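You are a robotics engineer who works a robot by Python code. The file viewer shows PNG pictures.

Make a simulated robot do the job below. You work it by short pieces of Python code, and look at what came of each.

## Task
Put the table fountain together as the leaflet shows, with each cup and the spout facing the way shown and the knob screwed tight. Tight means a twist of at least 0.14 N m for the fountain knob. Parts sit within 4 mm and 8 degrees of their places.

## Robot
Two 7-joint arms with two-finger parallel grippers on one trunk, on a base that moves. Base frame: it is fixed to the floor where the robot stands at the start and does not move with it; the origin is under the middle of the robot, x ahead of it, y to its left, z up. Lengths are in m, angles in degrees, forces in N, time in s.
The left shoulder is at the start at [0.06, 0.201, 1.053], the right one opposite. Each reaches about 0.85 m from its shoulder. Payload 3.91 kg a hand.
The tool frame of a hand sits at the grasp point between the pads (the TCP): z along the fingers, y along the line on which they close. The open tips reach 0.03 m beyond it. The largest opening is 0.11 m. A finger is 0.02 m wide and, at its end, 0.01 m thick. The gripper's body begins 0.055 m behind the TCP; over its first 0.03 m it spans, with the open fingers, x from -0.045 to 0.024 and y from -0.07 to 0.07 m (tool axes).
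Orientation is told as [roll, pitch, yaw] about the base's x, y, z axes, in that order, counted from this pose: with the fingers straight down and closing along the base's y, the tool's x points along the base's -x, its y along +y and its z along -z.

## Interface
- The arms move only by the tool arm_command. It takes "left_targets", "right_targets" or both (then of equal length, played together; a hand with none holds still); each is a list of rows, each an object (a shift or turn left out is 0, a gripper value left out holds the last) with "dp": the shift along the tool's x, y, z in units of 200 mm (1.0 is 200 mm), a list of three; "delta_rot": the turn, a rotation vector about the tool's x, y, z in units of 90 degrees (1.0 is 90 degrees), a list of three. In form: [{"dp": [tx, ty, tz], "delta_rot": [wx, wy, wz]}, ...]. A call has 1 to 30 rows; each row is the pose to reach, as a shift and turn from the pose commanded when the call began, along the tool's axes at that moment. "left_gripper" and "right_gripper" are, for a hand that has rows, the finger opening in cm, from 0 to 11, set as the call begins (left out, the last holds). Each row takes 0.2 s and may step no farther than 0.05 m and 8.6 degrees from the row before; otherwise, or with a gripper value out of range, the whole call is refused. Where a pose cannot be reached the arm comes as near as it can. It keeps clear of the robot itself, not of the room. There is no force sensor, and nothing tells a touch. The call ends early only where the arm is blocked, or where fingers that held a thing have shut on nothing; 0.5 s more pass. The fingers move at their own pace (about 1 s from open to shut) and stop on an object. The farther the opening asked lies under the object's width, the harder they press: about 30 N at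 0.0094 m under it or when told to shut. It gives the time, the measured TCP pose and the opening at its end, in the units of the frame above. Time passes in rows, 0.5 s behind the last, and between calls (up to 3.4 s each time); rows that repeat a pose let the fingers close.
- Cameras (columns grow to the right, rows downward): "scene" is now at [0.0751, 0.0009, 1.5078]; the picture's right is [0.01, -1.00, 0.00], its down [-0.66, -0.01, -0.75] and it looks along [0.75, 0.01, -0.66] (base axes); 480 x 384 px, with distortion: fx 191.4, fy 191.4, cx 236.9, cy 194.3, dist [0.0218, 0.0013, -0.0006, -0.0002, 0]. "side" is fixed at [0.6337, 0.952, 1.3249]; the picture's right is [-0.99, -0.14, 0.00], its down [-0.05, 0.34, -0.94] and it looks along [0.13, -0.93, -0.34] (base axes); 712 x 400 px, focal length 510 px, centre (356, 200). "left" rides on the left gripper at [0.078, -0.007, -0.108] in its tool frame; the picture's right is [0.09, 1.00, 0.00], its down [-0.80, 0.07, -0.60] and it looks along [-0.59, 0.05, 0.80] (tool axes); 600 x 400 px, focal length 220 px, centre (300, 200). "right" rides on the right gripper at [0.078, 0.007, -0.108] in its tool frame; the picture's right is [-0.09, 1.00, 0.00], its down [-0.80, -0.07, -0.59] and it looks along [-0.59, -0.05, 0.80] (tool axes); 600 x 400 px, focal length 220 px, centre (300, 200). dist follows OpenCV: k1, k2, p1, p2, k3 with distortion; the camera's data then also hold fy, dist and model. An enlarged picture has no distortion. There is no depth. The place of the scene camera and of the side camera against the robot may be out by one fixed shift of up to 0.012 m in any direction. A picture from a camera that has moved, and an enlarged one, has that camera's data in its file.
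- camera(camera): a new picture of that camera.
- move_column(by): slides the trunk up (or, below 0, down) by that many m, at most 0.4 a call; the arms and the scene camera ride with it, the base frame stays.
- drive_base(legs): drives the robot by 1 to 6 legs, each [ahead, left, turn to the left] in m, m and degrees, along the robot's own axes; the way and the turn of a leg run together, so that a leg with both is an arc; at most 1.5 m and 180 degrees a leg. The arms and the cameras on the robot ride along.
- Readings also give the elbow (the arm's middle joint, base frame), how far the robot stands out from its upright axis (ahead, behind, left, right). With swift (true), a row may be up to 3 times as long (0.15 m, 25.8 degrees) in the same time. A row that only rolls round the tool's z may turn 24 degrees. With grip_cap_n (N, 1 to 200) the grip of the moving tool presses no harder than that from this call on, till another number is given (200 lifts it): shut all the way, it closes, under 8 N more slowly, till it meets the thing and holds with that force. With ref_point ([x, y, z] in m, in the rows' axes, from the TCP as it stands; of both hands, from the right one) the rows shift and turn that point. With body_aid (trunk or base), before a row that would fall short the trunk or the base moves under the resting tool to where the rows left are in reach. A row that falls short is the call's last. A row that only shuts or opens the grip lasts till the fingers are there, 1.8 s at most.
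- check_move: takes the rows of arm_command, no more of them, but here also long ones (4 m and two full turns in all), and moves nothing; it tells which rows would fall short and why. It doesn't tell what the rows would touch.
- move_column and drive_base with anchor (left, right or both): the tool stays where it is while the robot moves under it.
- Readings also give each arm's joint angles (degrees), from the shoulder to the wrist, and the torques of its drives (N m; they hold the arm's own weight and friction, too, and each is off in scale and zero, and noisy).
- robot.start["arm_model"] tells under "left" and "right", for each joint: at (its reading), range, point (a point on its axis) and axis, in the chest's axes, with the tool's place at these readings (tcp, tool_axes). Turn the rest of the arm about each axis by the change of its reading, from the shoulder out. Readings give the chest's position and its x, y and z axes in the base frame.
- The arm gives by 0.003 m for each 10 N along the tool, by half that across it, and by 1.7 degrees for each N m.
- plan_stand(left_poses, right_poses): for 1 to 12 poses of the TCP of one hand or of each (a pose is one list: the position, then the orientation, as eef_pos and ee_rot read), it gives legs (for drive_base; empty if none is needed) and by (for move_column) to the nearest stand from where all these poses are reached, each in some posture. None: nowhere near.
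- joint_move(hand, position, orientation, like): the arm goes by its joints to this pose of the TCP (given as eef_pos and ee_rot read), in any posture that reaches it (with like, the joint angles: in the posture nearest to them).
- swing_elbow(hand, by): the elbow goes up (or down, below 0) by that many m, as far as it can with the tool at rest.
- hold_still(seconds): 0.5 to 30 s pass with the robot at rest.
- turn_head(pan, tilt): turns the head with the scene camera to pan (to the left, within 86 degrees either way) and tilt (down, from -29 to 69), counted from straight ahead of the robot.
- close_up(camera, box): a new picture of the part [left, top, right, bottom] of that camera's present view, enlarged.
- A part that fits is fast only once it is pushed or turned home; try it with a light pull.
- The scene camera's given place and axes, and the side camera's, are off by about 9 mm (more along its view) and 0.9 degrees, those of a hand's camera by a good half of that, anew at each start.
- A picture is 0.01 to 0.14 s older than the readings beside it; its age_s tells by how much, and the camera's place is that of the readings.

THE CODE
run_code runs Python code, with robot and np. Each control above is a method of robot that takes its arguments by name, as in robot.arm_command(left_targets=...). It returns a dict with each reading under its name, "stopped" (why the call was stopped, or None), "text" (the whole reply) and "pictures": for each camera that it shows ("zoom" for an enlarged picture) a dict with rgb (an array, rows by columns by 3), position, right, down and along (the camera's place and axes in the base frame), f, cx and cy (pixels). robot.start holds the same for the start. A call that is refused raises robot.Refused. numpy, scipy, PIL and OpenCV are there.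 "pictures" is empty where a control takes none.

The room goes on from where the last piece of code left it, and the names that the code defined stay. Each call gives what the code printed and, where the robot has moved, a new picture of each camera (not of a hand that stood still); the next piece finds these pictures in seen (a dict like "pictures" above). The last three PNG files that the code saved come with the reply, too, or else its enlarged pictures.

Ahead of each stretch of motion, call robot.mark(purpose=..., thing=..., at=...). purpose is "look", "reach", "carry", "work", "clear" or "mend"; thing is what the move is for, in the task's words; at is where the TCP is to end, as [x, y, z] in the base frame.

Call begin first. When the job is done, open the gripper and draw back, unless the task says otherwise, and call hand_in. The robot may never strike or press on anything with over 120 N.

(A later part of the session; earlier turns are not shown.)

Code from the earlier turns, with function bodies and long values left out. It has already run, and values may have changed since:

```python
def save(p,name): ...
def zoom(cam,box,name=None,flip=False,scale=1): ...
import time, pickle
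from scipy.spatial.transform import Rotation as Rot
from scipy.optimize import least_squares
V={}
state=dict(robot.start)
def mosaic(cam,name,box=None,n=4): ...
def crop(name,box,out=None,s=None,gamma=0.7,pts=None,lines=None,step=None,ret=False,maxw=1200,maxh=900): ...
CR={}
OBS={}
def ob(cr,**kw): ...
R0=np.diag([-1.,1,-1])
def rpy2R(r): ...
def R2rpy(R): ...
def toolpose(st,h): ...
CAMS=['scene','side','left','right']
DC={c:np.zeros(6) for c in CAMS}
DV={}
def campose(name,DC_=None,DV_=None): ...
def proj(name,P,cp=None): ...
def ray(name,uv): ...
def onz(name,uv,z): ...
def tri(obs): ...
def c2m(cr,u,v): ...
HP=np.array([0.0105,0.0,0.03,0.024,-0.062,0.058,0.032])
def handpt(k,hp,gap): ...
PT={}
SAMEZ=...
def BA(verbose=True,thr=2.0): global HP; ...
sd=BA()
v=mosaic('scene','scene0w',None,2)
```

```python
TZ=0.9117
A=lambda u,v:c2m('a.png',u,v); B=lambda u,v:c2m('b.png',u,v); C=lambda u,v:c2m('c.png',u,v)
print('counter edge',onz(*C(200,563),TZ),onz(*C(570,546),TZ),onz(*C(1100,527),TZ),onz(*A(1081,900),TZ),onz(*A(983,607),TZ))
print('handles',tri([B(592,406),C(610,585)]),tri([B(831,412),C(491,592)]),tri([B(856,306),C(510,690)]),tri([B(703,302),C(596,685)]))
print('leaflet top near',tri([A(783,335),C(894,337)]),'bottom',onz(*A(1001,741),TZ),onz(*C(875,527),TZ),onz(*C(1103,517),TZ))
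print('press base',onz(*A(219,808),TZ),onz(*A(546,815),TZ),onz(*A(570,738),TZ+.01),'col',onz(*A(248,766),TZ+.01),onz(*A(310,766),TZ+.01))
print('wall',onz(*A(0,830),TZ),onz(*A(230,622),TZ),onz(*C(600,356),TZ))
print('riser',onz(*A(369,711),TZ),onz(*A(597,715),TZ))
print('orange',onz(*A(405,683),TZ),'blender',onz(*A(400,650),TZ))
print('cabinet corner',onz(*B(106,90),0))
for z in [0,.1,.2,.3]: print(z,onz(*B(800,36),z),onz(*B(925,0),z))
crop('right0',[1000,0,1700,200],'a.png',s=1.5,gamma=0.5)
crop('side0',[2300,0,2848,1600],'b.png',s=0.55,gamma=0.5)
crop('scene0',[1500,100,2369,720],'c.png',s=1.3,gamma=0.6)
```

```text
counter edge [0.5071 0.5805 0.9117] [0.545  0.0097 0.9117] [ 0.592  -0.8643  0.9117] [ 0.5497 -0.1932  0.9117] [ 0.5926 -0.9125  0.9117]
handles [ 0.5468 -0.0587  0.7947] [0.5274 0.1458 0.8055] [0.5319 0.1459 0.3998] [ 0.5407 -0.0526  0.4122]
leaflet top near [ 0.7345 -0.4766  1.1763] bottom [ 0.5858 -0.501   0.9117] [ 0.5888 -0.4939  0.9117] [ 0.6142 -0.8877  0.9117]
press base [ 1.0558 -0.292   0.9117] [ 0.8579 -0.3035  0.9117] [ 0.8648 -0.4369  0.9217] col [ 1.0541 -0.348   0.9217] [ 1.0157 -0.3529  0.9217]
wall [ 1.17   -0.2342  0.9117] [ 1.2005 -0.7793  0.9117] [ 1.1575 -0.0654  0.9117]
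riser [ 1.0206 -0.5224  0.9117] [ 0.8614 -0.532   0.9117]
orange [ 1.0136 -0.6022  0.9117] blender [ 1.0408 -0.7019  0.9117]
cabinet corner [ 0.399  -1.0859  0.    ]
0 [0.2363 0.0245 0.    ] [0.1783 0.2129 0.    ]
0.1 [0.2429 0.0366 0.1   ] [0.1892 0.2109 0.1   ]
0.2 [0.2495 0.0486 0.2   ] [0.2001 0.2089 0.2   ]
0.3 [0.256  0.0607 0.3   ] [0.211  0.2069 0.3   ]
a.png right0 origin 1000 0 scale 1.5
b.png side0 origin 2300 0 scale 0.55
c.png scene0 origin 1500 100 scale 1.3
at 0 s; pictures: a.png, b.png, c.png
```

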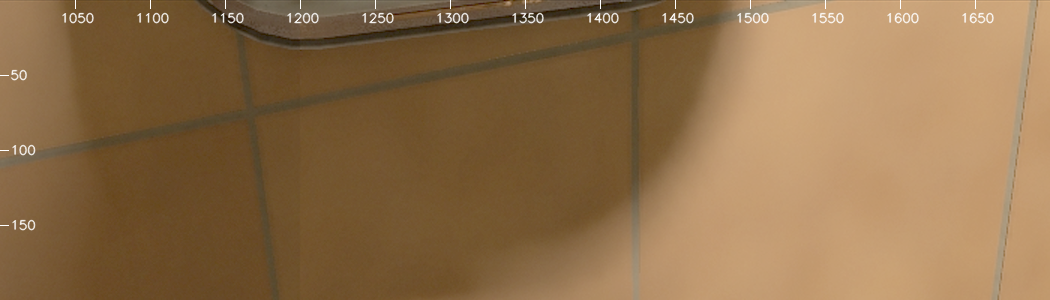

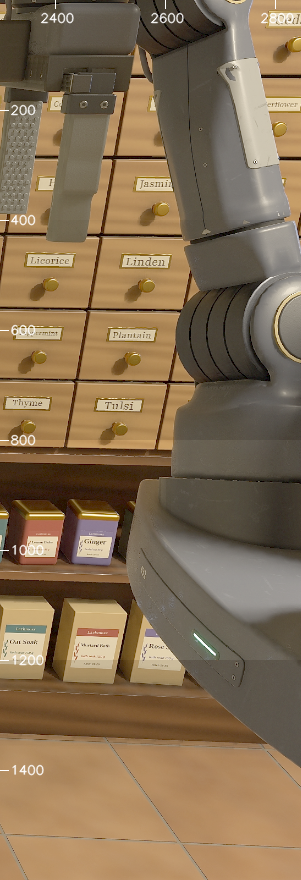

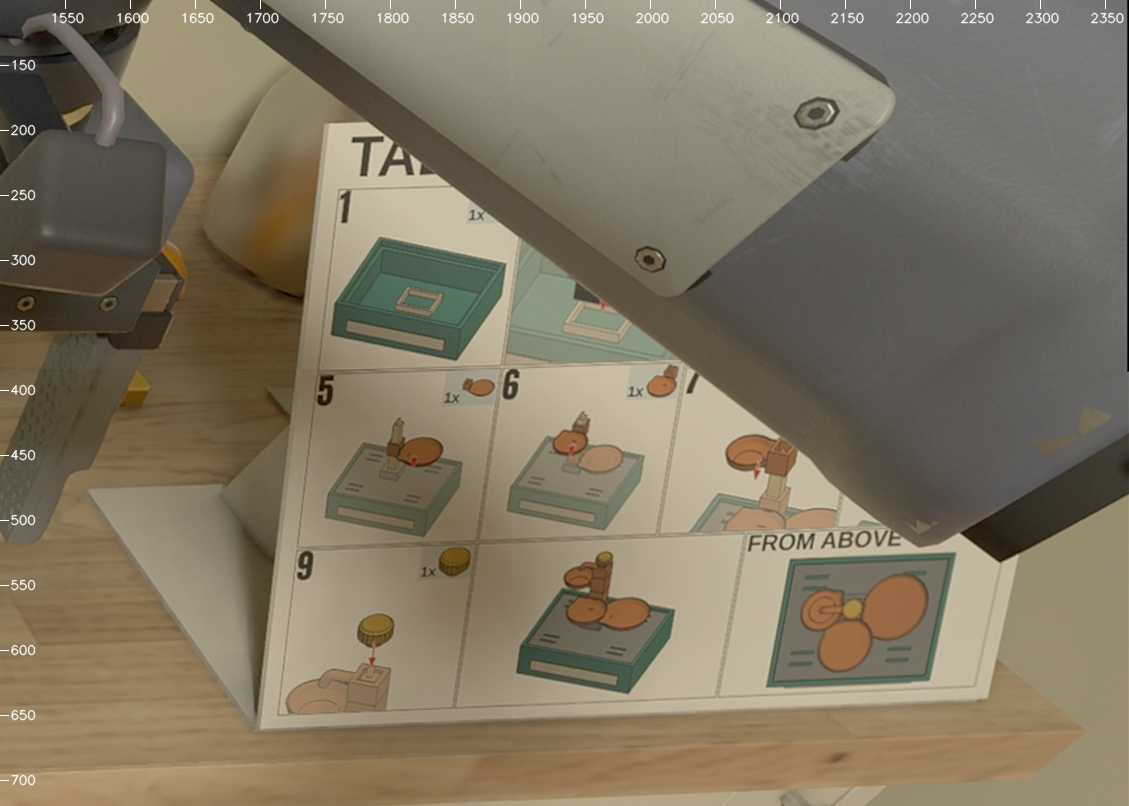

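```python
def onplane(name,uv,p0,n):
    p,d=ray(name,uv); return p+d*np.dot(np.array(p0)-p,n)/np.dot(d,n)
pL,RL=toolpose(state,'left'); pR,RR=toolpose(state,'right')
CR['t']=('side0',2040,0,1.8)
T=lambda u,v:c2m('t',u,v)
for nm,uv,y in [('box -x near corner bot',(428,266),0.021),('box top',(448,68),0.021),('box +x bot',(545,266),0.021),('box far corner',(393,255),-0.021),('rail -x',(616,299),0.055),('rail +x',(889,299),0.055),('body top +x',(928,20),0.05),('flange -x',(512,20),0),('finger step',(783,632),0.07),('finger root',(829,374),0.07)]:
    print(nm,RL.T@(onplane(*T(*uv),pL+RL@[0,y,0],RL[:,1])-pL))
for nm,uv,y in [('box -x near corner bot',(46,260),0.021),('box far corner',(29,250),-0.021),('flange -x',(102,70),0),('flange +x',(347,70),0)]:
    print('R',nm,RR.T@(onplane(*T(*uv),pR+RR@[0,y,0],RR[:,1])-pR))
def boxlines(c,R,h):
    P=np.array([[sx,sy,sz] for sx in(-1,1) for sy in(-1,1) for sz in(-1,1)])*h@R.T+c
    return [(P[i],P[j]) for i in range(8) for j in range(i+1,8) if bin(i^j).count('1')==1]
def pl(name,L,col=(0,255,255)): return [(proj(name,a),proj(name,b),col) for a,b in L]
L=[]
for n in ['left0','right0']:
    v=V[n]; L+=boxlines(v['pos']-v['R'][:,2]*0.014,v['R'],np.array([.015,.015,.014]))
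crop('scene0',[0,0,1750,620],'a.png',s=0.8,gamma=0.6,lines=pl('scene0',L))
mosaic('side','side0k',[380,320,470,385],6); crop('side0k',[120,100,380,340],'b.png',s=3.5,gamma=0.55)
mosaic('side','side0r',[270,140,380,205],6); crop('side0r',[100,60,500,380],'c.png',s=3,gamma=0.5)
```

```text
box -x near corner bot [-0.0457  0.021  -0.0598]
box top [-0.0466  0.021  -0.094 ]
box +x bot [-0.0251  0.021  -0.0598]
box far corner [-0.042  -0.021  -0.0606]
rail -x [-0.0219  0.055  -0.0552]
rail +x [ 0.0232  0.055  -0.0552]
body top +x [ 0.0237  0.05   -0.1006]
flange -x [-0.0311  0.     -0.1026]
finger step [0.0095 0.07   0.    ]
finger root [ 0.0101  0.07   -0.0435]
R box -x near corner bot [-0.0456  0.021  -0.0585]
R box far corner [-0.0439 -0.021  -0.06  ]
R flange -x [-0.0323 -0.     -0.1072]
R flange +x [ 0.0319 -0.     -0.1068]
a.png scene0 origin 0 0 scale 0.8
b.png side0k origin 120 100 scale 3.5
c.png side0r origin 100 60 scale 3
at 0 s; pictures: a.png, b.png, c.png
```

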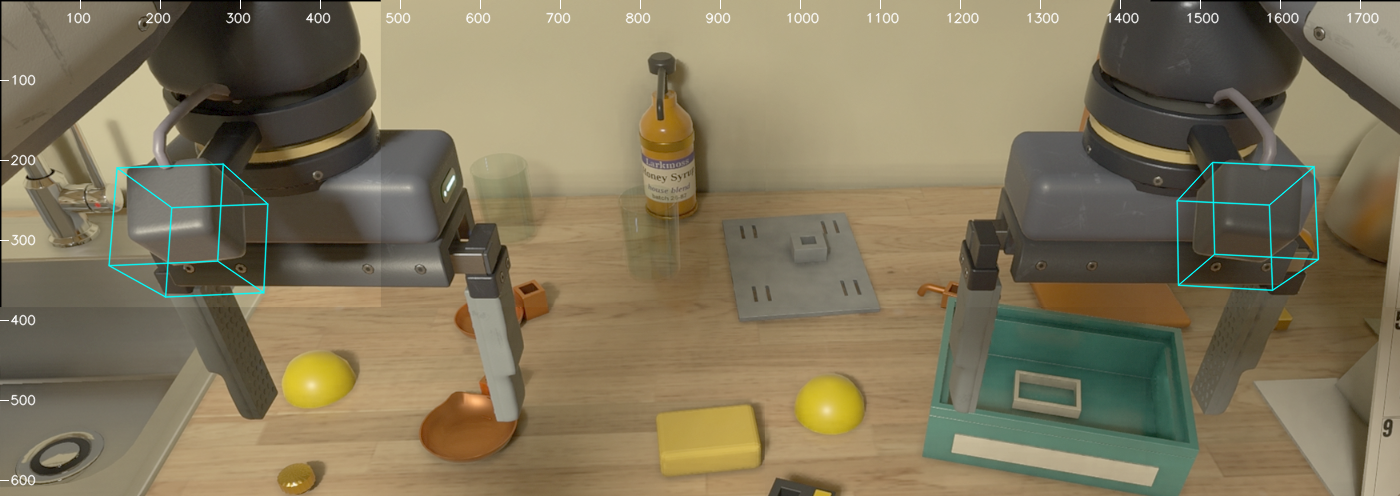

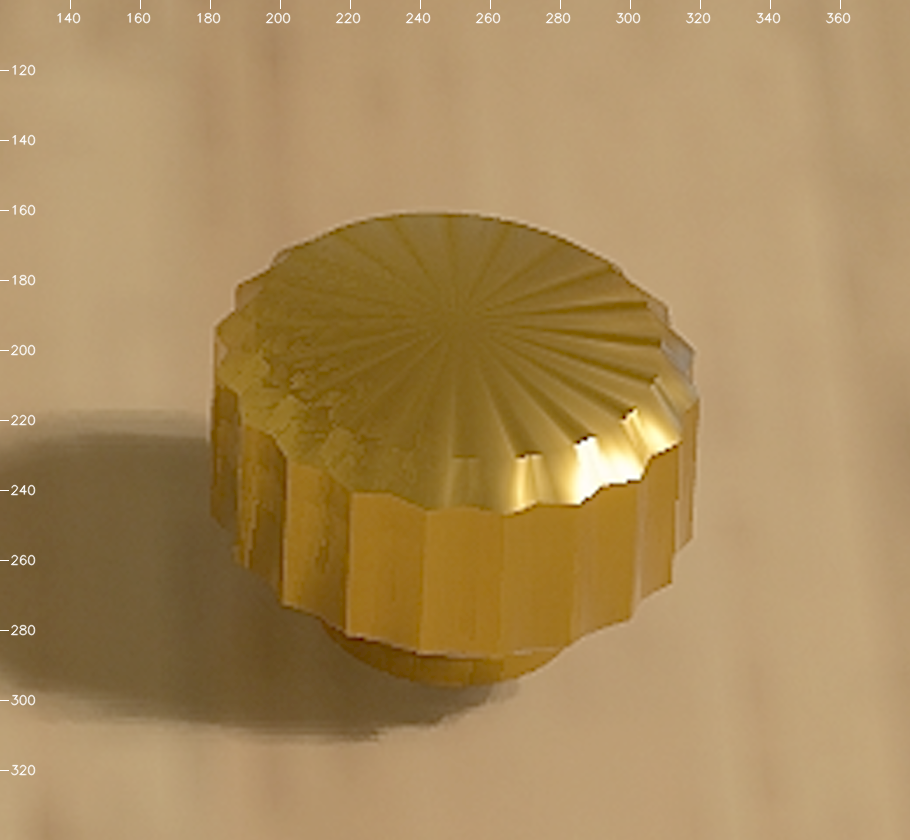

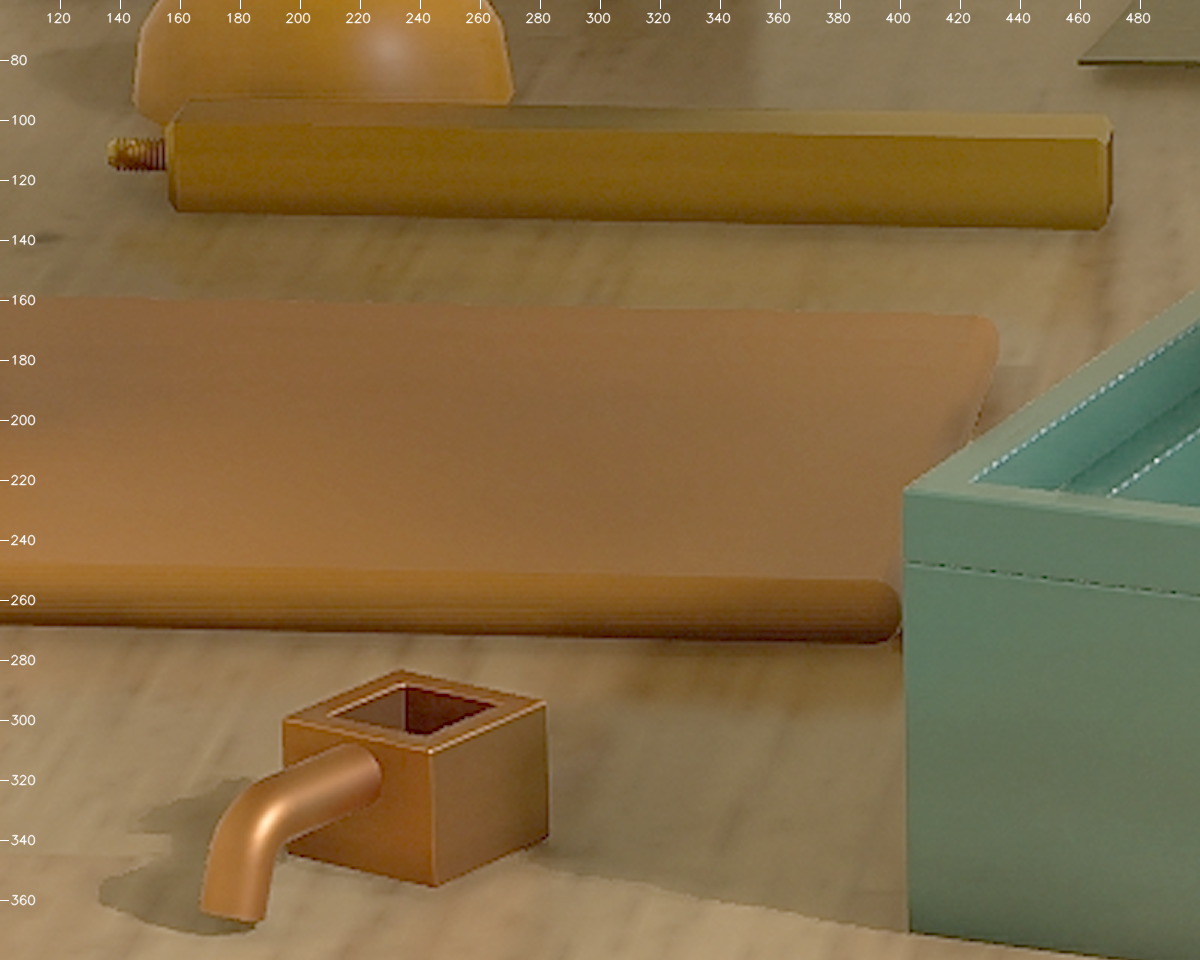

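```python
def above(name,uv,P):
    p,d=ray(name,uv); t=np.dot(P[:2]-p[:2],d[:2])/np.dot(d[:2],d[:2]); return p+d*t
a=onz(*C(177,212),TZ); b=onz(*C(1100,230),TZ); print('riser',a,b,above(*C(1100,139),b),np.degrees(np.arctan2(*(a-b)[1::-1])))
s=onz(*C(437,886),TZ); st=above(*C(432,752),s); print('spout',s,st)
SP=np.array([onz(*C(*q),st[2]) for q in [(432,752),(284,719),(401,670),(546,701)]]); print(SP,SP.mean(0),np.linalg.norm(SP-np.roll(SP,1,0),axis=1))
d=(SP[0]+SP[1]-SP[2]-SP[3]); print('spout dir',np.degrees(np.arctan2(d[1],d[0])))
CR['t']=('side0',480,1240,3)
H=np.array([onz(*T(*q),0.9408) for q in [(288,180),(452,145),(468,220),(300,260)]]); print('sleeve hole',np.linalg.norm(H-np.roll(H,1,0),axis=1))
CR['t']=('side0',780,720,2.2)
b=onz(*T(567,345),0.9164); bt=above(*T(565,279),b); print('boss',b,bt)
H=np.array([onz(*T(*q),bt[2]) for q in [(565,279),(593,227),(444,227),(414,279)]]); print(H,H.mean(0),np.linalg.norm(H-np.roll(H,1,0),axis=1))
CR['t']=('scene0',100,100,1.5)
kt=tri([B(456,320),T(403,740),('right0',(1400+1038/1.2,560+146/1.2))]); print('knob top',kt, 'dia',(699-210)/3.5/V['side0k']['f']*np.dot(kt-campose('side0k')[0],campose('side0k')[1][:,2]))
g1=onz(*T(1078,352),TZ); print('glass1',g1,above(*T(1067,225),g1)); g2=onz(*T(803,283),TZ); print('glass2',g2,above(*T(785,160),g2))
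print('bottle',onz(*T(1108,240),TZ),'nozzle',tri([T(1088,72),('side0',(850+28/1.1,714/1.1))]))
CR['t']=('scene0',850,150,1.5)
H=np.array([onz(*T(*q),0.9462) for q in [(188,687),(226,695),(216,725),(177,715)]]); print('pump hole',H.mean(0),np.linalg.norm(H-np.roll(H,1,0),axis=1))
H=np.array([onz(*T(*q),0.9721) for q in [(487,529),(955,604),(925,398)]]); print('basin inner',H,np.linalg.norm(H-np.roll(H,1,0),axis=1))
H=np.array([onz(*T(*q),0.9285) for q in [(637,476),(744,491),(743,537),(634,520)]]); print('frame inner',H.mean(0),np.linalg.norm(H-np.roll(H,1,0),axis=1), above(*T(748,559),PT['fFRt']))
CR['t']=('side0',850,0,1.1)
for q in [(350,487),(530,487),(443,585),(260,385),(388,212),(355,340),(390,0)]: print(q,onplane(*T(*q),[0,-0.368,0],[0,1,0]))
CR['t']=('scene0w',0,0,1.2)
print('shelf',onplane(*T(217,105),[1.1,0,0],[1,0,0]),onplane(*T(600,68),[0.98,0,0],[1,0,0]))
```

```text
riser [ 1.0196 -0.5201  0.9117] [ 0.862  -0.5285  0.9117] [ 0.8619 -0.5285  0.9275] 3.043238436156494
spout [ 0.9005 -0.1857  0.9117] [ 0.9006 -0.1857  0.9307]
[[ 0.9006 -0.1857  0.9307]
 [ 0.9235 -0.1969  0.9307]
 [ 0.9125 -0.22    0.9307]
 [ 0.89   -0.2091  0.9307]] [ 0.9066 -0.2029  0.9307] [0.0257 0.0255 0.0256 0.0251]
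spout dir 65.09885024040462
sleeve hole [0.017  0.017  0.0163 0.0171]
boss [ 0.9794 -0.031   0.9164] [ 0.9788 -0.0312  0.9336]
[[ 0.9788 -0.0312  0.9336]
 [ 0.9833 -0.0678  0.9336]
 [ 1.0205 -0.063   0.9336]
 [ 1.0153 -0.0264  0.9336]] [ 0.9994 -0.0471  0.9336] [0.0368 0.0369 0.0375 0.0369]
knob top [0.6263 0.4112 0.9289] dia 0.029025025968511725
glass1 [0.9757 0.1322 0.9117] [0.9757 0.1324 0.9994]
glass2 [1.0552 0.3187 0.9117] [1.0565 0.3147 0.9984]
bottle [1.1117 0.1239 0.9117] nozzle [0.9959 0.1162 1.0829]
pump hole [ 0.5885 -0.0128  0.9462] [0.0174 0.0173 0.0183 0.0177]
basin inner [[ 0.6762 -0.146   0.9721]
 [ 0.628  -0.3454  0.9721]
 [ 0.7778 -0.3814  0.9721]] [0.2564 0.2052 0.154 ]
frame inner [ 0.7441 -0.2641  0.9285] [0.0357 0.0537 0.0367 0.0531] [ 0.7148 -0.2888  0.9187]
(350, 487) [ 0.9862 -0.368   1.0938]
(530, 487) [ 0.8759 -0.368   1.096 ]
(443, 585) [ 0.9308 -0.368   1.0353]
(260, 385) [ 1.0387 -0.368   1.1536]
(388, 212) [ 0.9566 -0.368   1.2532]
(355, 340) [ 0.9793 -0.368   1.1806]
(390, 0) [ 0.951  -0.368   1.3674]
shelf [1.1    0.6314 1.429 ] [ 0.98   -0.0307  1.4806]
at 0 s; pictures: none, as the robot has not moved
```

```python
AM=robot.start['arm_model']
def rv(a,deg): return Rot.from_rotvec(np.array(a)/np.linalg.norm(a)*np.radians(deg)).as_matrix()
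def Rz(d): c,s=np.cos(np.radians(d)),np.sin(np.radians(d)); return np.array([[c,-s,0],[s,c,0],[0,0,1]])
def Ry(d): c,s=np.cos(np.radians(d)),np.sin(np.radians(d)); return np.array([[c,0,s],[0,1,0],[-s,0,c]])
def fkfull(h,q):
    m=AM[h]; R=np.eye(3); t=np.zeros(3); P=[];Ax=[]
    for i in range(7):
        p=np.array(m['point'][i]); a=np.array(m['axis'][i]); P.append(R@p+t); Ax.append(R@a/np.linalg.norm(a))
        Ri=rv(a,q[i]-m['at'][i]); t=t+R@(p-Ri@p); R=R@Ri
    return np.array(P),np.array(Ax),R@np.array(m['tcp'])+t,R@np.array(m['tool_axes']).T
K={}
for h in('left','right'):
    P,Ax,t,R=fkfull(h,np.zeros(7))
    z=(P[5]-P[1]); z/=np.linalg.norm(z); y=Ax[1]-z*(Ax[1]@z); y/=np.linalg.norm(y); F=np.array([np.cross(y,z),y,z]).T
    sg=np.array([np.sign(Ax[i]@(z if i%2==0 else y)) for i in range(7)])
    u,_,vt=np.linalg.svd(F.T@R)
    K[h]=dict(S=P[1],F=F,sg=sg,l1=np.linalg.norm(P[3]-P[1]),l2=np.linalg.norm(P[5]-P[3]),l3=np.linalg.norm(t-P[5]),Rt=u@vt,rng=np.array(AM[h]['range']))
    print(h,K[h]['sg'],K[h]['l1'],K[h]['l2'],K[h]['l3'],K[h]['Rt'].round(2).tolist())
def chest(b): return np.array([b[0],b[1],b[3]]),Rz(b[2])
def curbase(st=None):
    st=st or state; c=st['chest position']; ax=np.array(st['chest axes']); return (c[0],c[1],np.degrees(np.arctan2(ax[0][1],ax[0][0])),c[2])
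def zyz(M,flip):
    b=np.arccos(np.clip(M[2,2],-1,1)); a=np.arctan2(M[1,2],M[0,2]); c=np.arctan2(M[2,1],-M[2,0])
    r=np.degrees([a,b,c])
    if flip: r=np.array([r[0]+180,-r[1],r[2]+180])
    return (r+180)%360-180
def ik(h,b,p,R,sw,wf=False):
    """sw: swivel, 0 = elbow up, + = outwards. gives q, S,E,W, margin"""
    k=K[h]; cp,cR=chest(b); S=cp+cR@k['S']; F=cR@k['F']; W=p-R[:,2]*k['l3']; d=np.linalg.norm(W-S); l1,l2=k['l1'],k['l2']
    if d>=l1+l2-1e-4 or d<0.16: return None
    n=(W-S)/d; a=(l1*l1-l2*l2+d*d)/(2*d); r=np.sqrt(l1*l1-a*a)
    up=np.array([0,0,1.])-n*n[2]; up/=np.linalg.norm(up); out=np.cross(up,n)*(1 if h=='left' else -1)
    E=S+a*n+r*(up*np.cos(np.radians(sw))+out*np.sin(np.radians(sw)))
    z1=(E-S)/l1; z2=(W-E)/l2; q4=np.degrees(np.arccos(np.clip(z1@z2,-1,1))); y=np.cross(z1,z2); y*=k['sg'][3]/np.linalg.norm(y)
    U=np.array([np.cross(y,z1),y,z1]).T; Fa=np.array([np.cross(y,z2),y,z2]).T
    w=zyz(Fa.T@R@k['Rt'].T,wf if k['sg'][3]>0 else not wf); best=None
    for sf in(False,True):
        q=np.concatenate([zyz(F.T@U,sf),[q4*k['sg'][3]],w])*k['sg']; m=np.minimum(q-k['rng'][:,0],k['rng'][:,1]-q)
        if best is None or m[:3].min()>best[1][:3].min(): best=(q,m)
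    return best[0],S,E,W,best[1].min()
def swivel(h,st=None):
    st=st or state; k=K[h]; cp,cR=chest(curbase(st)); S=cp+cR@k['S']; p,R=toolpose(st,h); W=p-R[:,2]*k['l3']; n=(W-S)/np.linalg.norm(W-S)
    up=np.array([0,0,1.])-n*n[2]; up/=np.linalg.norm(up); out=np.cross(up,n)*(1 if h=='left' else -1); e=np.array(st[h+'_elbow'])-S
    return np.degrees(np.arctan2(e@out,e@up))
for h in('left','right'):
    print(swivel(h),ik(h,curbase(),*toolpose(state,h),swivel(h))[0].round(1),state[h+'_joint angles'])
def G(psi,th,camup=False):
    return Rz(psi)@Ry(-th)@R0@(Rz(180) if camup else np.eye(3))
# obstacles
def sbox(c,R,h):
    c=np.array(c);h=np.array(h)
    def f(P):
        q=np.abs((P-c)@R)-h; return np.linalg.norm(np.maximum(q,0),axis=-1)+np.minimum(q.max(-1),0)
    return f
def scyl(x,y,r,z0,z1):
    def f(P):
        q=np.stack([np.hypot(P[...,0]-x,P[...,1]-y)-r,np.abs(P[...,2]-(z0+z1)/2)-(z1-z0)/2],-1); return np.linalg.norm(np.maximum(q,0),axis=-1)+np.minimum(q.max(-1),0)
    return f
BY=-13.65
OB={'leaflet':sbox([0.673,-0.682,1.044],Rz(3.6)@Ry(29),[.003,.2,.153]),'lstrut':sbox([0.73,-0.68,1.0],Rz(3.6),[.04,.13,.09]),
 'strainer':scyl(.931,-.368,.058,1.035,1.097),'pcol':sbox([1.037,-.368,1.035],Rz(3),[.023,.023,.125]),'lever':sbox([.985,-.368,1.30],Rz(3)@Ry(-17),[.012,.012,.17]),'cone':scyl(.98,-.368,.04,1.175,1.26),
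 'pbase':sbox([.96,-.366,.917],Rz(3),[.1,.07,.005]),'orange':scyl(1.0136,-.602,.034,TZ,.95),'blender':scyl(1.05,-.785,.09,TZ,1.32),
 'glass1':scyl(.9757,.1322,.034,TZ,1.0),'glass2':scyl(1.056,.317,.034,TZ,1.0),'bottle':scyl(1.112,.124,.035,TZ,1.12),'nozzle':sbox([1.05,.12,1.095],Rz(3),[.06,.007,.014]),
 'lemon1':scyl(.715,-.04,.031,TZ,.945),'lemon2':scyl(.755,.44,.034,TZ,.948),'basin':sbox([.7267,-.2637,.942],Rz(BY),[.0842,.1093,.0303]),
 'wall':lambda P:1.157-0.058*P[...,1]-P[...,0],'shelf':sbox([1.07,0,1.6],Rz(3.4),[.12,1.,.14]),'table':sbox([.85,0,TZ-.02],Rz(3.4),[.305,1.3,.02])}
hs=[]
for y in np.linspace(-.046,.046,5): hs.append([0,y,-.079,.028])
for y in(-.01,.01): hs.append([-.033,y,-.075,.018])
hs+=[[.086,0,-.119,.02],[.06,0,-.125,.012],[0,0,-.115,.035],[0,0,-.15,.038]]
HS=np.array(hs)
def clear(p,R,sol=None,skip=()):
    P=HS[:,:3]@R.T+p; r=HS[:,3]
    if sol is not None:
        _,S,E,W,_=sol; t=np.linspace(0,1,12)[:,None]
        P=np.vstack([P,S+(E-S)*t,E+(W-E)*t]); r=np.concatenate([r,[.055]+[.045]*10+[.058]*2+[.045]*10+[.052]])
    return min(((f(P)-r).min(),n) for n,f in OB.items() if n not in skip)
def basex(y,hd,margin=0.03):
    n=Rz(3.4)[:2,0]; ext=max((Rz(hd)[:2,:2]@c)@n for c in[(.185,.15),(.185,-.15),(-.217,.15),(-.217,-.15)])+0.07
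    return (0.535-margin-ext-y*n[1])/n[0]
def feas(h,b,p,R,sws=(0,20,40,60),wfs=(False,True)):
    best=(-9,)
    for sw in sws:
        for wf in wfs:
            s=ik(h,b,p,R,sw,wf)
            if s is None: return best
            if s[4]/15<best[0]: continue
            c,n=clear(p,R,s,skip=('table','basin')); sc=min(s[4]/15,c/0.02,(s[0][3]-10)/15)
            if sc>best[0]: best=(sc,sw,s[0].round(0),round(c,3),n)
    return best
for hd in(0,15,30,45,60): print(hd,basex(-.2,hd),basex(0.2,-hd))
```

```text
left [ 1.  1. -1.  1. -1.  1. -1.] 0.33805730282678403 0.3120446920465742 0.20500039058682967 [[1.0, -0.0, -0.0], [0.0, 1.0, -0.0], [0.0, 0.0, 1.0]]
right [-1.  1.  1.  1.  1.  1.  1.] 0.33802251556156965 0.3120067462612724 0.20500041360081886 [[1.0, -0.0, -0.0], [0.0, 1.0, -0.0], [0.0, 0.0, 1.0]]
28.97811316165588 [-21.1  10.9   1.8  73.4 -19.2 103.3  19.8] [-23.1, 10.2, -0.2, 73.9, -18.9, 103.2, 19.7]
32.24779373851921 [-14.7  16.1  16.2  71.3 -22.1 103.1  27.6] [-14.5, 15.8, 16.7, 71.5, -22.2, 103.1, 27.8]
0 0.2537375723023597 0.22997319347595577
15 0.2358933783048799 0.20060240233552698
30 0.2146567104718427 0.1864479400260334
45 0.20929809674061958 0.18847440976251195
60 0.22018271778146556 0.2065437109813212
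at 0 s; pictures: none, as the robot has not moved
```

```python
RX=np.array([0.746,-0.2558])
def gp(pt,R,zt=0.022): return np.array(pt)-R[:,2]*zt,R
def pairs():
    J={}
    J['pump']=[(f'{th}',gp([.585,-.0227,.937],G(-18.3,th)),gp([.744,-.264,.944],G(BY,th))) for th in(0,15)]
    J['riser']=[(f'{x},{th}',gp([x,-.530,.92],G(3,th),0.025),gp([*RX,.926+x-.86],G(BY+k,90+th),0.025)) for x,th in[(.975,0),(.99,5)] for k in (0,-90)]
    J['cover']=[(f'{th}',gp([.9994,-.0471,.927],G(7.2,th)),gp([*RX,.978],G(BY+90,th))) for th in(40,)]
    J['big']=[(f'{k}',gp([.7449,.2596,.93],G(-16.5+k,38)),gp([*RX,1.002],G(BY+90+k,38))) for k in(0,-90)]
    J['mid']=[(f'{k},{th}',gp([.8906,.2567,.93],G(-53.5+k,th)),gp([*RX,1.031],G(BY+k,th))) for k in(0,) for th in(0,20,35)]
    J['small']=[(f'{k},{th}',gp([.9796,.419,.93],G(-56.6+k,th)),gp([*RX,1.06],G(BY-90+k,th))) for k in(0,) for th in(0,20,35,45)]
    J['spout']=[(f'{k},{th}',gp([.9066,-.2029,.922],G(65+k,th)),gp([*RX,1.08],G(BY+90+k,th))) for k in(0,-180) for th in(0,20)]
    J['knob']=[(f'{k}',gp([.6263,.4112,.922],G(k,0)),gp([*RX,1.10],G(0,0))) for k in(0,60)]
    return J
J=pairs()
t=time.time()
for hd in(-45,-25,0,25,45):
  for y in(-.45,-.35,-.25,-.15,-.05,.05,.15,.25,.35):
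    b=(basex(y,hd),y,hd,1.10); line=f'{hd:4d} {y:5.2f} '
    for n,L in J.items():
        s=''
        for h in('left','right'):
            sc=max((min(feas(h,b,*a,sws=(0,30,60),wfs=(False,))[0],feas(h,b,*c,sws=(0,30,60),wfs=(False,))[0]),nm) for nm,a,c in L)
            s+=(f'{h[0]}{min(sc[0],9):.1f}' if sc[0]>0 else '    ')
        line+=f'{n}:{s} '
    print(line)
print(time.time()-t)
```

```text
-45 -0.45 pump:l2.5     riser:l0.8     cover:l1.5     big:         mid:         small:         spout:l2.9     knob:         
 -45 -0.35 pump:l1.7     riser:l1.1     cover:l1.5     big:l1.3     mid:         small:         spout:l2.9     knob:         
 -45 -0.25 pump:l0.9r2.2 riser:         cover:l1.5     big:l1.6     mid:l0.7     small:         spout:l3.1     knob:l1.5     
 -45 -0.15 pump:l0.6r2.7 riser:         cover:l1.5     big:l1.8     mid:l2.7     small:         spout:l3.2     knob:l1.8     
 -45 -0.05 pump:l0.8r2.7 riser:         cover:l1.5     big:l1.5     mid:l3.6     small:         spout:l2.8     knob:l2.3     
 -45  0.05 pump:l1.5r2.2 riser:         cover:l0.1     big:l1.1     mid:l4.3     small:         spout:l1.4     knob:l1.9     
 -45  0.15 pump:l1.8r0.8 riser:         cover:         big:l1.1     mid:l2.7     small:l2.4     spout:         knob:         
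 -45  0.25 pump:         riser:         cover:         big:l1.1     mid:l0.8     small:l1.5     spout:         knob:         
 -45  0.35 pump:         riser:         cover:         big:         mid:         small:         spout:         knob:         
 -25 -0.45 pump:l2.5     riser:         cover:l1.5     big:l0.7     mid:         small:         spout:l3.0     knob:         
 -25 -0.35 pump:l1.6     riser:         cover:l1.5     big:l1.8     mid:         small:         spout:l3.0     knob:         
 -25 -0.25 pump:l1.1r2.7 riser:         cover:l1.5     big:l1.8     mid:l0.6     small:         spout:l3.0     knob:l2.8     
 -25 -0.15 pump:l1.1r3.5 riser:         cover:l1.5     big:l1.8     mid:l2.7     small:         spout:l2.4     knob:l2.5     
 -25 -0.05 pump:l1.6r3.8 riser:         cover:l0.7     big:l1.1     mid:l3.7     small:         spout:l0.3     knob:l1.9     
 -25  0.05 pump:l1.7r3.2 riser:         cover:         big:l1.1r0.8 mid:l3.0     small:         spout:         knob:         
 -25  0.15 pump:    r2.9 riser:         cover:         big:l1.1     mid:l1.8     small:l1.6     spout:         knob:         
 -25  0.25 pump:    r2.0 riser:         cover:         big:         mid:         small:         spout:         knob:         
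 -25  0.35 pump:         riser:         cover:         big:         mid:         small:         spout:         knob:         
   0 -0.45 pump:l2.5     riser:         cover:l1.5     big:l1.8     mid:         small:         spout:l2.8     knob:         
   0 -0.35 pump:l1.8r2.6 riser:         cover:l1.5     big:l1.8     mid:         small:         spout:l2.6r0.7 knob:l0.7     
   0 -0.25 pump:l1.5r3.6 riser:         cover:l1.5     big:l1.8     mid:l0.3     small:         spout:l1.9r0.7 knob:l2.5     
   0 -0.15 pump:l1.7r3.7 riser:         cover:l1.2r1.5 big:l1.2     mid:l2.4     small:         spout:    r1.8 knob:l2.0     
   0 -0.05 pump:l2.0r2.7 riser:         cover:    r1.5 big:l1.1r1.2 mid:l3.2     small:         spout:    r2.1 knob:l0.5     
   0  0.05 pump:l0.8r2.1 riser:         cover:    r1.5 big:l1.1r1.8 mid:l2.2     small:         spout:    r1.9 knob:         
   0  0.15 pump:    r1.8 riser:         cover:    r1.5 big:    r1.8 mid:         small:         spout:    r1.0 knob:    r2.3 
   0  0.25 pump:    r2.0 riser:         cover:    r1.3 big:    r1.2 mid:    r1.9 small:         spout:         knob:    r1.8 
   0  0.35 pump:    r1.8 riser:         cover:         big:    r1.1 mid:    r2.6 small:         spout:         knob:         
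  25 -0.45 pump:l3.5r1.4 riser:         cover:         big:         mid:         small:         spout:    r0.7 knob:         
  25 -0.35 pump:l3.3r3.6 riser:         cover:         big:l1.8     mid:         small:         spout:    r1.6 knob:         
  25 -0.25 pump:l2.4r3.4 riser:         cover:    r1.5 big:l1.1     mid:         small:         spout:    r2.4 knob:l0.9     
  25 -0.15 pump:l2.5r2.8 riser:         cover:    r1.5 big:         mid:         small:         spout:    r3.0 knob:         
  25 -0.05 pump:    r1.9 riser:         cover:    r1.5 big:    r1.8 mid:         small:         spout:    r3.0 knob:         
  25  0.05 pump:    r1.3 riser:         cover:    r1.5 big:    r1.8 mid:         small:         spout:    r3.0 knob:    r2.6 
  25  0.15 pump:    r1.2 riser:         cover:    r1.5 big:    r1.8 mid:    r2.2 small:         spout:    r2.2 knob:    r2.5 
  25  0.25 pump:    r1.6 riser:         cover:    r1.0 big:    r1.1 mid:    r3.3 small:         spout:         knob:    r1.9 
  25  0.35 pump:    r1.6 riser:         cover:         big:    r1.1 mid:    r3.2 small:         spout:         knob:         
  45 -0.45 pump:l3.2r3.3 riser:    r1.0 cover:         big:         mid:         small:         spout:    r1.5 knob:         
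  45 -0.35 pump:l2.9r3.1 riser:    r0.1 cover:    r1.5 big:         mid:         small:         spout:    r2.1 knob:         
  45 -0.25 pump:l2.1r2.7 riser:         cover:    r1.5 big:         mid:         small:         spout:    r2.7 knob:         
  45 -0.15 pump:    r1.9 riser:         cover:    r1.5 big:    r1.8 mid:         small:         spout:    r3.0 knob:         
  45 -0.05 pump:    r1.1 riser:         cover:    r1.5 big:    r1.8 mid:         small:         spout:    r2.9 knob:    r1.9 
  45  0.05 pump:    r0.7 riser:         cover:    r1.5 big:    r1.8 mid:    r2.4 small:         spout:    r3.0 knob:    r2.8 
  45  0.15 pump:    r0.9 riser:         cover:    r1.5 big:    r1.6 mid:    r3.5 small:         spout:    r2.6 knob:    r2.4 
  45  0.25 pump:    r1.6 riser:         cover:         big:    r1.1 mid:    r2.5 small:         spout:    r0.7 knob:    r1.8 
  45  0.35 pump:    r1.8 riser:         cover:         big:    r1.1 mid:    r2.3 small:    r2.0 spout:         knob:         
2.709500789642334
at 0 s; pictures: none, as the robot has not moved
```

```python
for z in(1.053,1.13):
 for hd in(-45,-55,-65):
  for y in(-.40,-.35,-.30):
    b=(basex(y,hd,.035),y,hd,z); print(np.round(b,3))
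    for n in('pump','riser','cover'):
        r=[(min(feas('left',b,*a,sws=(15,30),wfs=(False,))[0],feas('left',b,*c,sws=(15,30),wfs=(False,))[0]),nm,a,c) for nm,a,c in J[n]]
        sc,nm,a,c=max(r,key=lambda x:x[0]); print('    ',n,nm,round(sc,1),feas('left',b,*a,sws=(15,30),wfs=(False,))[1:],feas('left',b,*c,sws=(15,30),wfs=(False,))[1:])
def P6(pR): return [float(x) for x in list(pR[0])+list(R2rpy(pR[1]))]
r=robot.plan_stand(left_poses=[P6(x) for n in('pump','riser','cover') for x in J[n][0][1:]]); print(r['text'])
```

```text
4.,  56.,  24.]), np.float64(0.104), 'strainer')
     riser 0.99,5 1.1 (15, array([ 21.,  60.,  -4.,  28., -18.,  81.,  36.]), np.float64(0.034), 'leaflet') (30, array([ -62.,  -35., -130.,   98.,   43.,   99., -134.]), np.float64(0.054), 'lemon1')
     cover 40 1.5 (15, array([ 91.,  24.,  22.,  88., -19.,  11.,   0.]), np.float64(0.087), 'lemon1') (15, array([  0.,  13., -21., 115., -53.,  75., 141.]), np.float64(0.029), 'leaflet')
[  0.247  -0.4   -65.      1.053]
     pump 0 2.2 (15, array([  23.,  -27., -100.,  107.,  -18.,   52.,  -71.]), np.float64(0.093), 'lemon1') (15, array([ 23., -12., -53., 119., -19.,  50., -16.]), np.float64(0.104), 'strainer')
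     riser 0.975,0 0.1 (15, array([ 44.,  36.,   0.,  63., -16.,  68.,  29.]), np.float64(0.038), 'strainer') (30, array([ -36.,  -44., -125.,   84.,   30.,  114., -133.]), np.float64(0.05), 'lemon1')
     cover 40 1.5 (30, array([ -43.,  -38., -123.,   78.,  -21.,   21.,  -19.]), np.float64(0.087), 'lemon1') (15, array([ 39.,  -7., -12., 130., -65.,  63., 131.]), np.float64(0.029), 'leaflet')
[  0.244  -0.35  -65.      1.053]
     pump 0 2.1 (30, array([ 31., -37., -80., 117., -35.,  55., -51.]), np.float64(0.093), 'lemon1') (30, array([ -4., -20., -62., 121., -34.,  55.,   9.]), np.float64(0.104), 'strainer')
     riser 0.975,0 0.5 (15, array([ 38.,  40.,  -1.,  56., -16.,  71.,  33.]), np.float64(0.038), 'strainer') (30, array([ -37.,  -41., -123.,   92.,   32.,  107., -134.]), np.float64(0.05), 'lemon1')
     cover 40 1.5 (30, array([ -44.,  -35., -121.,   85.,  -36.,   18.,   -0.]), np.float64(0.087), 'lemon1') (15, array([ 59.,  -3.,  18., 127., -60.,  68., 137.]), np.float64(0.029), 'leaflet')
[  0.241  -0.3   -65.      1.053]
     pump 0 1.8 (30, array([ 38., -37., -69., 125., -35.,  53., -44.]), np.float64(0.093), 'lemon1') (30, array([-14., -17., -63., 121., -34.,  55.,  19.]), np.float64(0.104), 'strainer')
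     riser 0.975,0 1.0 (15, array([ 33.,  46.,  -2.,  47., -15.,  76.,  36.]), np.float64(0.038), 'strainer') (30, array([ -40.,  -38., -122.,   99.,   36.,  100., -135.]), np.float64(0.05), 'lemon1')
     cover 40 1.5 (30, array([ -47.,  -32., -120.,   91.,  -54.,   16.,   22.]), np.float64(0.087), 'lemon1') (15, array([-14.,   4., -47., 123., -55.,  73., 141.]), np.float64(0.029), 'leaflet')
[  0.219  -0.4   -45.      1.13 ]
     pump 0 2.2 (30, array([-13., -31., -98., 119., -46.,  44., -35.]), np.float64(0.093), 'lemon1') (15, array([ 52.,  14.,   6., 116., -25.,  38.,   2.]), np.float64(0.104), 'strainer')
     riser 0.975,0 0.9 (30, array([ 25.,  64.,  12.,  37., -31.,  75.,  35.]), np.float64(0.038), 'strainer') (30, array([ 102.,   47.,   37.,   83.,   32.,  102., -137.]), np.float64(0.05), 'lemon1')
     cover 40 1.5 (15, array([ 80.,  38.,  14.,  77.,   9.,  10., -34.]), np.float64(0.087), 'lemon1') (15, array([ 17.,  21.,  -9., 120., -68.,  62., 147.]), np.float64(0.029), 'leaflet')
[  0.216  -0.35  -45.      1.13 ]
     pump 0 1.7 (15, array([ -16.,  -16., -104.,  126.,  -29.,   32.,  -42.]), np.float64(0.093), 'lemon1') (30, array([ 74.,  20.,  42., 116., -44.,  46.,  27.]), np.float64(0.104), 'strainer')
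     riser 0.99,5 0.9 (30, array([ 19.,  71.,  11.,  24., -33.,  77.,  36.]), np.float64(0.035), 'leaflet') (30, array([  96.,   45.,   35.,   89.,   39.,   99., -139.]), np.float64(0.054), 'lemon1')
     cover 40 1.5 (15, array([ 74.,  37.,  11.,  82., -18.,   6.,  -4.]), np.float64(0.087), 'lemon1') (15, array([ 10.,  26.,  -9., 116., -62.,  66., 149.]), np.float64(0.029), 'leaflet')
[  0.213  -0.3   -45.      1.13 ]
     pump 0 1.3 (15, array([-11., -13., -92., 133., -31.,  30., -32.]), np.float64(0.093), 'lemon1') (15, array([ 25.,  19.,  -7., 114., -24.,  39.,  18.]), np.float64(0.104), 'strainer')
     riser 0.975,0 -9 () ()
     cover 40 1.5 (15, array([ 66.,  36.,   9.,  85., -69.,   6.,  51.]), np.float64(0.087), 'lemon1') (15, array([  4.,  31.,  -9., 110., -57.,  69., 150.]), np.float64(0.029), 'leaflet')
[  0.229  -0.4   -55.      1.13 ]
     pump 0 2.1 (30, array([  1., -37., -99., 115., -45.,  45., -43.]), np.float64(0.093), 'lemon1') (15, array([ 97.,  10.,  35., 120., -26.,  36.,  -3.]), np.float64(0.104), 'strainer')
     riser 0.975,0 0.6 (15, array([ 32.,  52.,  -2.,  53., -17.,  65.,  30.]), np.float64(0.038), 'strainer') (30, array([ -60.,  -48., -137.,   83.,   28.,  106., -138.]), np.float64(0.05), 'lemon1')
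     cover 40 1.5 (15, array([101.,  38.,  22.,  78.,  22.,  11., -51.]), np.float64(0.087), 'lemon1') (15, array([ 37.,  14.,  -2., 127., -72.,  59., 149.]), np.float64(0.029), 'leaflet')
[  0.226  -0.35  -55.      1.13 ]
     pump 0 1.9 (15, array([  -0.,  -22., -105.,  124.,  -28.,   33.,  -51.]), np.float64(0.093), 'lemon1') (15, array([ 72.,  10.,  19., 121., -26.,  36.,   6.]), np.float64(0.104), 'strainer')
     riser 0.99,5 0.9 (15, array([ 27.,  57.,  -3.,  46., -19.,  65.,  35.]), np.float64(0.041), 'strainer') (30, array([ 116.,   46.,   42.,   90.,   34.,  102., -140.]), np.float64(0.054), 'lemon1')
     cover 40 1.4 (15, array([ 95.,  35.,  20.,  84.,  12.,   5., -38.]), np.float64(0.087), 'lemon1') (15, array([ 24.,  18.,  -7., 123., -66.,  63., 151.]), np.float64(0.029), 'leaflet')
[  0.223  -0.3   -55.      1.13 ]
     pump 0 1.4 (15, array([  5., -19., -94., 132., -31.,  30., -41.]), np.float64(0.093), 'lemon1') (30, array([ 92.,  18.,  54., 120., -45.,  44.,  32.]), np.float64(0.104), 'strainer')
     riser 0.99,5 1.2 (15, array([ 24.,  64.,  -4.,  32., -19.,  71.,  37.]), np.float64(0.041), 'strainer') (30, array([ 111.,   44.,   41.,   95.,   38.,   96., -142.]), np.float64(0.054), 'lemon1')
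     cover 40 1.3 (15, array([ 88.,  33.,  18.,  89., -62.,   2.,  41.]), np.float64(0.087), 'lemon1') (15, array([ 15.,  23.,  -9., 118., -60.,  66., 152.]), np.float64(0.029), 'leaflet')
[  0.247  -0.4   -65.      1.13 ]
     pump 0 1.9 (30, array([  12.,  -43., -103.,  111.,  -43.,   46.,  -51.]), np.float64(0.093), 'lemon1') (15, array([ -34.,  -12., -112.,  123.,  -27.,   35.,   -9.]), np.float64(0.104), 'strainer')
     riser 0.99,5 0.5 (15, array([ 46.,  41.,   1.,  67., -21.,  54.,  32.]), np.float64(0.041), 'strainer') (30, array([  -4.,  -56., -126.,  144.,   92.,   68.,  161.]), np.float64(0.135), 'lemon1')
     cover 40 1.1 (30, array([ -49.,  -45., -130.,   79.,  -24.,   13.,  -19.]), np.float64(0.087), 'lemon1') (15, array([ 81.,   8.,  26., 133., -78.,  56., 150.]), np.float64(0.029), 'leaflet')
[  0.244  -0.35  -65.      1.13 ]
     pump 0 1.8 (15, array([  10.,  -29., -110.,  120.,  -27.,   35.,  -60.]), np.float64(0.093), 'lemon1') (30, array([-35., -22., -96., 125., -47.,  43.,  19.]), np.float64(0.104), 'strainer')
     riser 0.975,0 0.9 (15, array([ 41.,  46.,  -0.,  59., -17.,  62.,  34.]), np.float64(0.038), 'strainer') (30, array([ -45.,  -49., -131.,   90.,   27.,  102., -141.]), np.float64(0.05), 'lemon1')
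     cover 40 1.1 (30, array([ -51.,  -42., -130.,   86.,  -53.,    9.,   14.]), np.float64(0.087), 'lemon1') (15, array([ 49.,  11.,   5., 130., -71.,  60., 153.]), np.float64(0.029), 'leaflet')
[  0.241  -0.3   -65.      1.13 ]
     pump 0 1.6 (15, array([  16.,  -26., -101.,  129.,  -30.,   31.,  -51.]), np.float64(0.093), 'lemon1') (30, array([ -49.,  -19., -102.,  125.,  -47.,   42.,   29.]), np.float64(0.104), 'strainer')
     riser 0.975,0 1.0 (15, array([ 36.,  52.,  -1.,  50., -16.,  67.,  37.]), np.float64(0.038), 'strainer') (30, array([ -49.,  -46., -132.,   97.,   31.,   95., -142.]), np.float64(0.05), 'lemon1')
     cover 40 1.2 (15, array([111.,  33.,  28.,  91.,  40.,   2., -65.]), np.float64(0.087), 'lemon1') (15, array([ 32.,  15.,  -5., 126., -64.,  63., 155.]), np.float64(0.029), 'leaflet')
code18:10: UserWarning: Gimbal lock detected. Setting third angle to zero since it is not possible to uniquely determine all angles.
  r=robot.plan_stand(left_poses=[P6(x) for n in('pump','riser','cover') for x in J[n][0][1:]]); print(r['text'])
legs: [[0.3, -0.525, 0.0], [0.0, 0.0, -30.0]]
by: -0.1
at 0 s; pictures: scene, side
```

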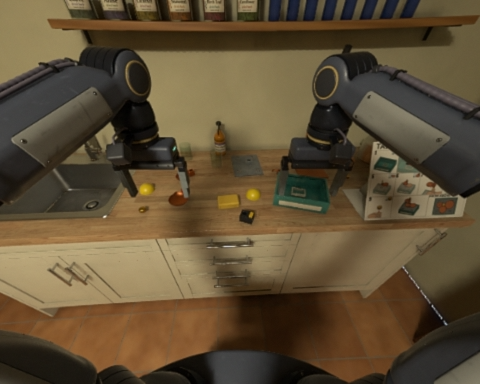

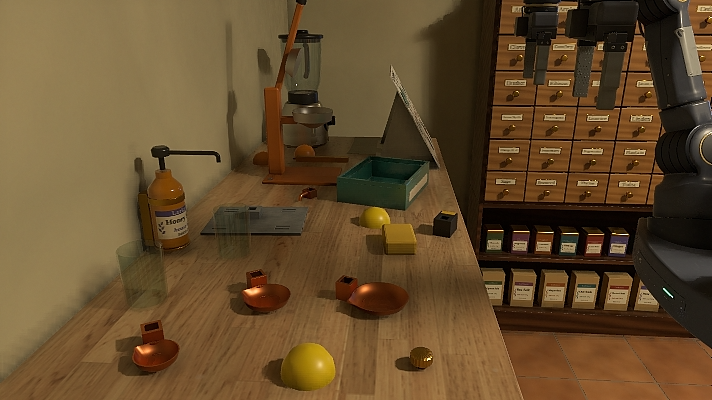

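```python
import warnings; warnings.filterwarnings('ignore')
CR['t']=('scene0w',0,0,1.2); print('cabinet feet',onz(*T(876,716),0),onz(*T(129,756),0))
def show(h,b,pR,sws=(0,15,30,45)):
    o=[]
    for sw in sws:
        s=ik(h,b,*pR,sw)
        if s is None: return 'unreach'
        c,n=clear(*pR,s,skip=('table','basin')); o.append(f'[{sw}: m{s[4]:.0f} {c*1000:.0f}{n[:4]}]')
    return ' '.join(o)+str(ik(h,b,*pR,30)[0].round(0))
for b in[(.245,-.42,-40,1.053),(.245,-.38,-45,1.053),(.245,-.35,-45,1.053),(.25,-.35,-50,1.053)]:
    print(b)
    for n,i in(('pump',0),('riser',1),('riser',3),('cover',0),('big',0)):
        for x in J[n][i][1:]: print('  ',n,show('left',b,x))
```

```text
cabinet feet [ 0.6318 -0.9145  0.    ] [0.504  1.2613 0.    ]
(0.245, -0.42, -40, 1.053)
   pump [0: m36 93lemo] [15: m36 93lemo] [30: m36 93lemo] [45: m36 93lemo][  7. -27. -74. 116. -35.  55. -45.]
   pump [0: m37 104stra] [15: m37 104stra] [30: m37 104stra] [45: m37 104stra][-66. -11. -98. 115. -34.  56.  11.]
   riser [0: m37 6leaf] [15: m37 24leaf] [30: m35 38stra] [45: m31 35stra][ 18.  56.  12.  41. -30.  80.  36.]
   riser [0: m-6 50lemo] [15: m2 50lemo] [30: m9 50lemo] [45: m15 50lemo][ 103.   36.   42.   88.   35.  106. -132.]
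   riser [0: m42 5leaf] [15: m42 23leaf] [30: m40 41stra] [45: m36 36stra][ 18.  55.  12.  44. -33.  75.  37.]
   riser [0: m-9 54lemo] [15: m-1 54lemo] [30: m6 54lemo] [45: m12 54lemo][ 102.   37.   42.   88.   39.  109. -131.]
   cover [0: m72 87lemo] [15: m53 87lemo] [30: m37 87lemo] [45: m27 87lemo][ 92.  33.  40.  80. -38.  20.   3.]
   cover [0: m31 29leaf] [15: m31 29leaf] [30: m31 29leaf] [45: m21 29leaf][ 54.  13.  44. 121. -67.  81. 141.]
   big [0: m13 87lemo] [15: m9 87lemo] [30: m9 87lemo] [45: m23 87lemo][ -57.  -57. -138.   25.    8.   80.  -88.]
   big [0: m33 36leaf] [15: m33 36leaf] [30: m32 36leaf] [45: m20 36leaf][ 65.   9.  56. 119. -64.  83. 136.]
(0.245, -0.38, -45, 1.053)
   pump [0: m31 93lemo] [15: m31 93lemo] [30: m31 93lemo] [45: m31 93lemo][ 17. -29. -67. 121. -35.  54. -43.]
   pump [0: m34 104stra] [15: m34 104stra] [30: m34 104stra] [45: m34 104stra][-56. -11. -89. 118. -34.  56.  16.]
   riser [0: m37 13leaf] [15: m37 32leaf] [30: m34 38stra] [45: m31 32stra][ 20.  55.  12.  41. -30.  81.  38.]
   riser [0: m-3 50lemo] [15: m6 50lemo] [30: m13 50lemo] [45: m19 50lemo][ 110.   35.   46.   93.   36.  102. -133.]
   riser [0: m41 12leaf] [15: m41 32leaf] [30: m39 41stra] [45: m35 33stra][ 20.  54.  12.  43. -33.  76.  40.]
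   riser [0: m-7 54lemo] [15: m2 54lemo] [30: m10 54lemo] [45: m17 54lemo][ 110.   36.   46.   94.   40.  105. -133.]
   cover [0: m67 87lemo] [15: m47 87lemo] [30: m29 87lemo] [45: m31 87lemo][100.  31.  44.  85. -47.  18.  14.]
   cover [0: m31 29leaf] [15: m31 29leaf] [30: m27 29leaf] [45: m19 29leaf][ 54.  13.  44. 121. -65.  83. 145.]
   big [0: m5 87lemo] [15: m-2 87lemo] [30: m15 87lemo] [45: m27 87lemo][ -44.  -53. -132.   41.    8.   72.  -89.]
   big [0: m33 36leaf] [15: m33 36leaf] [30: m30 36leaf] [45: m18 36leaf][ 66.   9.  57. 119. -62.  85. 140.]
(0.245, -0.35, -45, 1.053)
   pump [0: m26 93lemo] [15: m26 93lemo] [30: m26 93lemo] [45: m26 93lemo][ 22. -29. -60. 126. -35.  53. -38.]
   pump [0: m34 104stra] [15: m34 104stra] [30: m34 104stra] [45: m34 104stra][-70. -10. -98. 118. -34.  56.  22.]
   riser [0: m32 19leaf] [15: m32 36leaf] [30: m31 37stra] [45: m29 28stra][ 17.  60.  12.  34. -30.  84.  39.]
   riser [0: m0 50lemo] [15: m9 50lemo] [30: m17 50lemo] [45: m23 50lemo][ 107.   33.   46.   97.   38.   98. -134.]
   riser [0: m34 17leaf] [15: m34 35leaf] [30: m34 39stra] [45: m33 30stra][ 17.  59.  12.  36. -33.  79.  40.]
   riser [0: m-4 54lemo] [15: m6 54lemo] [30: m14 54lemo] [45: m21 54lemo][ 107.   34.   45.   97.   42.  101. -134.]
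   cover [0: m64 87lemo] [15: m51 87lemo] [30: m32 87lemo] [45: m31 87lemo][ 97.  29.  44.  88. -57.  18.  27.]
   cover [0: m34 29leaf] [15: m32 29leaf] [30: m24 29leaf] [45: m17 29leaf][ 41.  15.  35. 118. -62.  85. 148.]
   big [0: m4 87lemo] [15: m0 87lemo] [30: m18 87lemo] [45: m30 87lemo][ -39.  -48. -129.   54.    9.   66.  -89.]
   big [0: m35 36leaf] [15: m35 36leaf] [30: m28 36leaf] [45: m16 36leaf][ 47.  11.  42. 117. -59.  87. 143.]
(0.25, -0.35, -50, 1.053)
   pump [0: m27 93lemo] [15: m27 93lemo] [30: m27 93lemo] [45: m27 93lemo][ 26. -32. -64. 125. -35.  53. -43.]
   pump [0: m32 104stra] [15: m32 104stra] [30: m32 104stra] [45: m32 104stra][-42. -12. -76. 120. -34.  55.  19.]
   riser [0: m39 22leaf] [15: m38 38stra] [30: m36 38stra] [45: m32 31stra][ 24.  53.  13.  44. -30.  79.  41.]
   riser [0: m-1 50lemo] [15: m8 50lemo] [30: m15 50lemo] [45: m22 50lemo][ -61.  -34. -129.   98.   36.  100. -135.]
   riser [0: m44 21leaf] [15: m43 41stra] [30: m40 41stra] [45: m36 32stra][ 24.  52.  13.  46. -34.  75.  42.]
   riser [0: m-5 54lemo] [15: m4 54lemo] [30: m12 54lemo] [45: m19 54lemo][ -62.  -35. -130.   98.   40.  103. -135.]
   cover [0: m62 87lemo] [15: m38 87lemo] [30: m20 87lemo] [45: m36 87lemo][109.  29.  50.  90. -54.  17.  22.]
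   cover [0: m30 29leaf] [15: m30 29leaf] [30: m24 29leaf] [45: m18 29leaf][ 60.  12.  49. 122. -63.  84. 148.]
   big [0: m-4 87lemo] [15: m1 87lemo] [30: m19 87lemo] [45: m27 87lemo][ -34.  -52. -128.   49.    9.   69.  -90.]
   big [0: m32 36leaf] [15: m32 36leaf] [30: m29 36leaf] [45: m17 36leaf][ 76.   8.  65. 120. -60.  86. 143.]
at 0 s; pictures: none, as the robot has not moved
```

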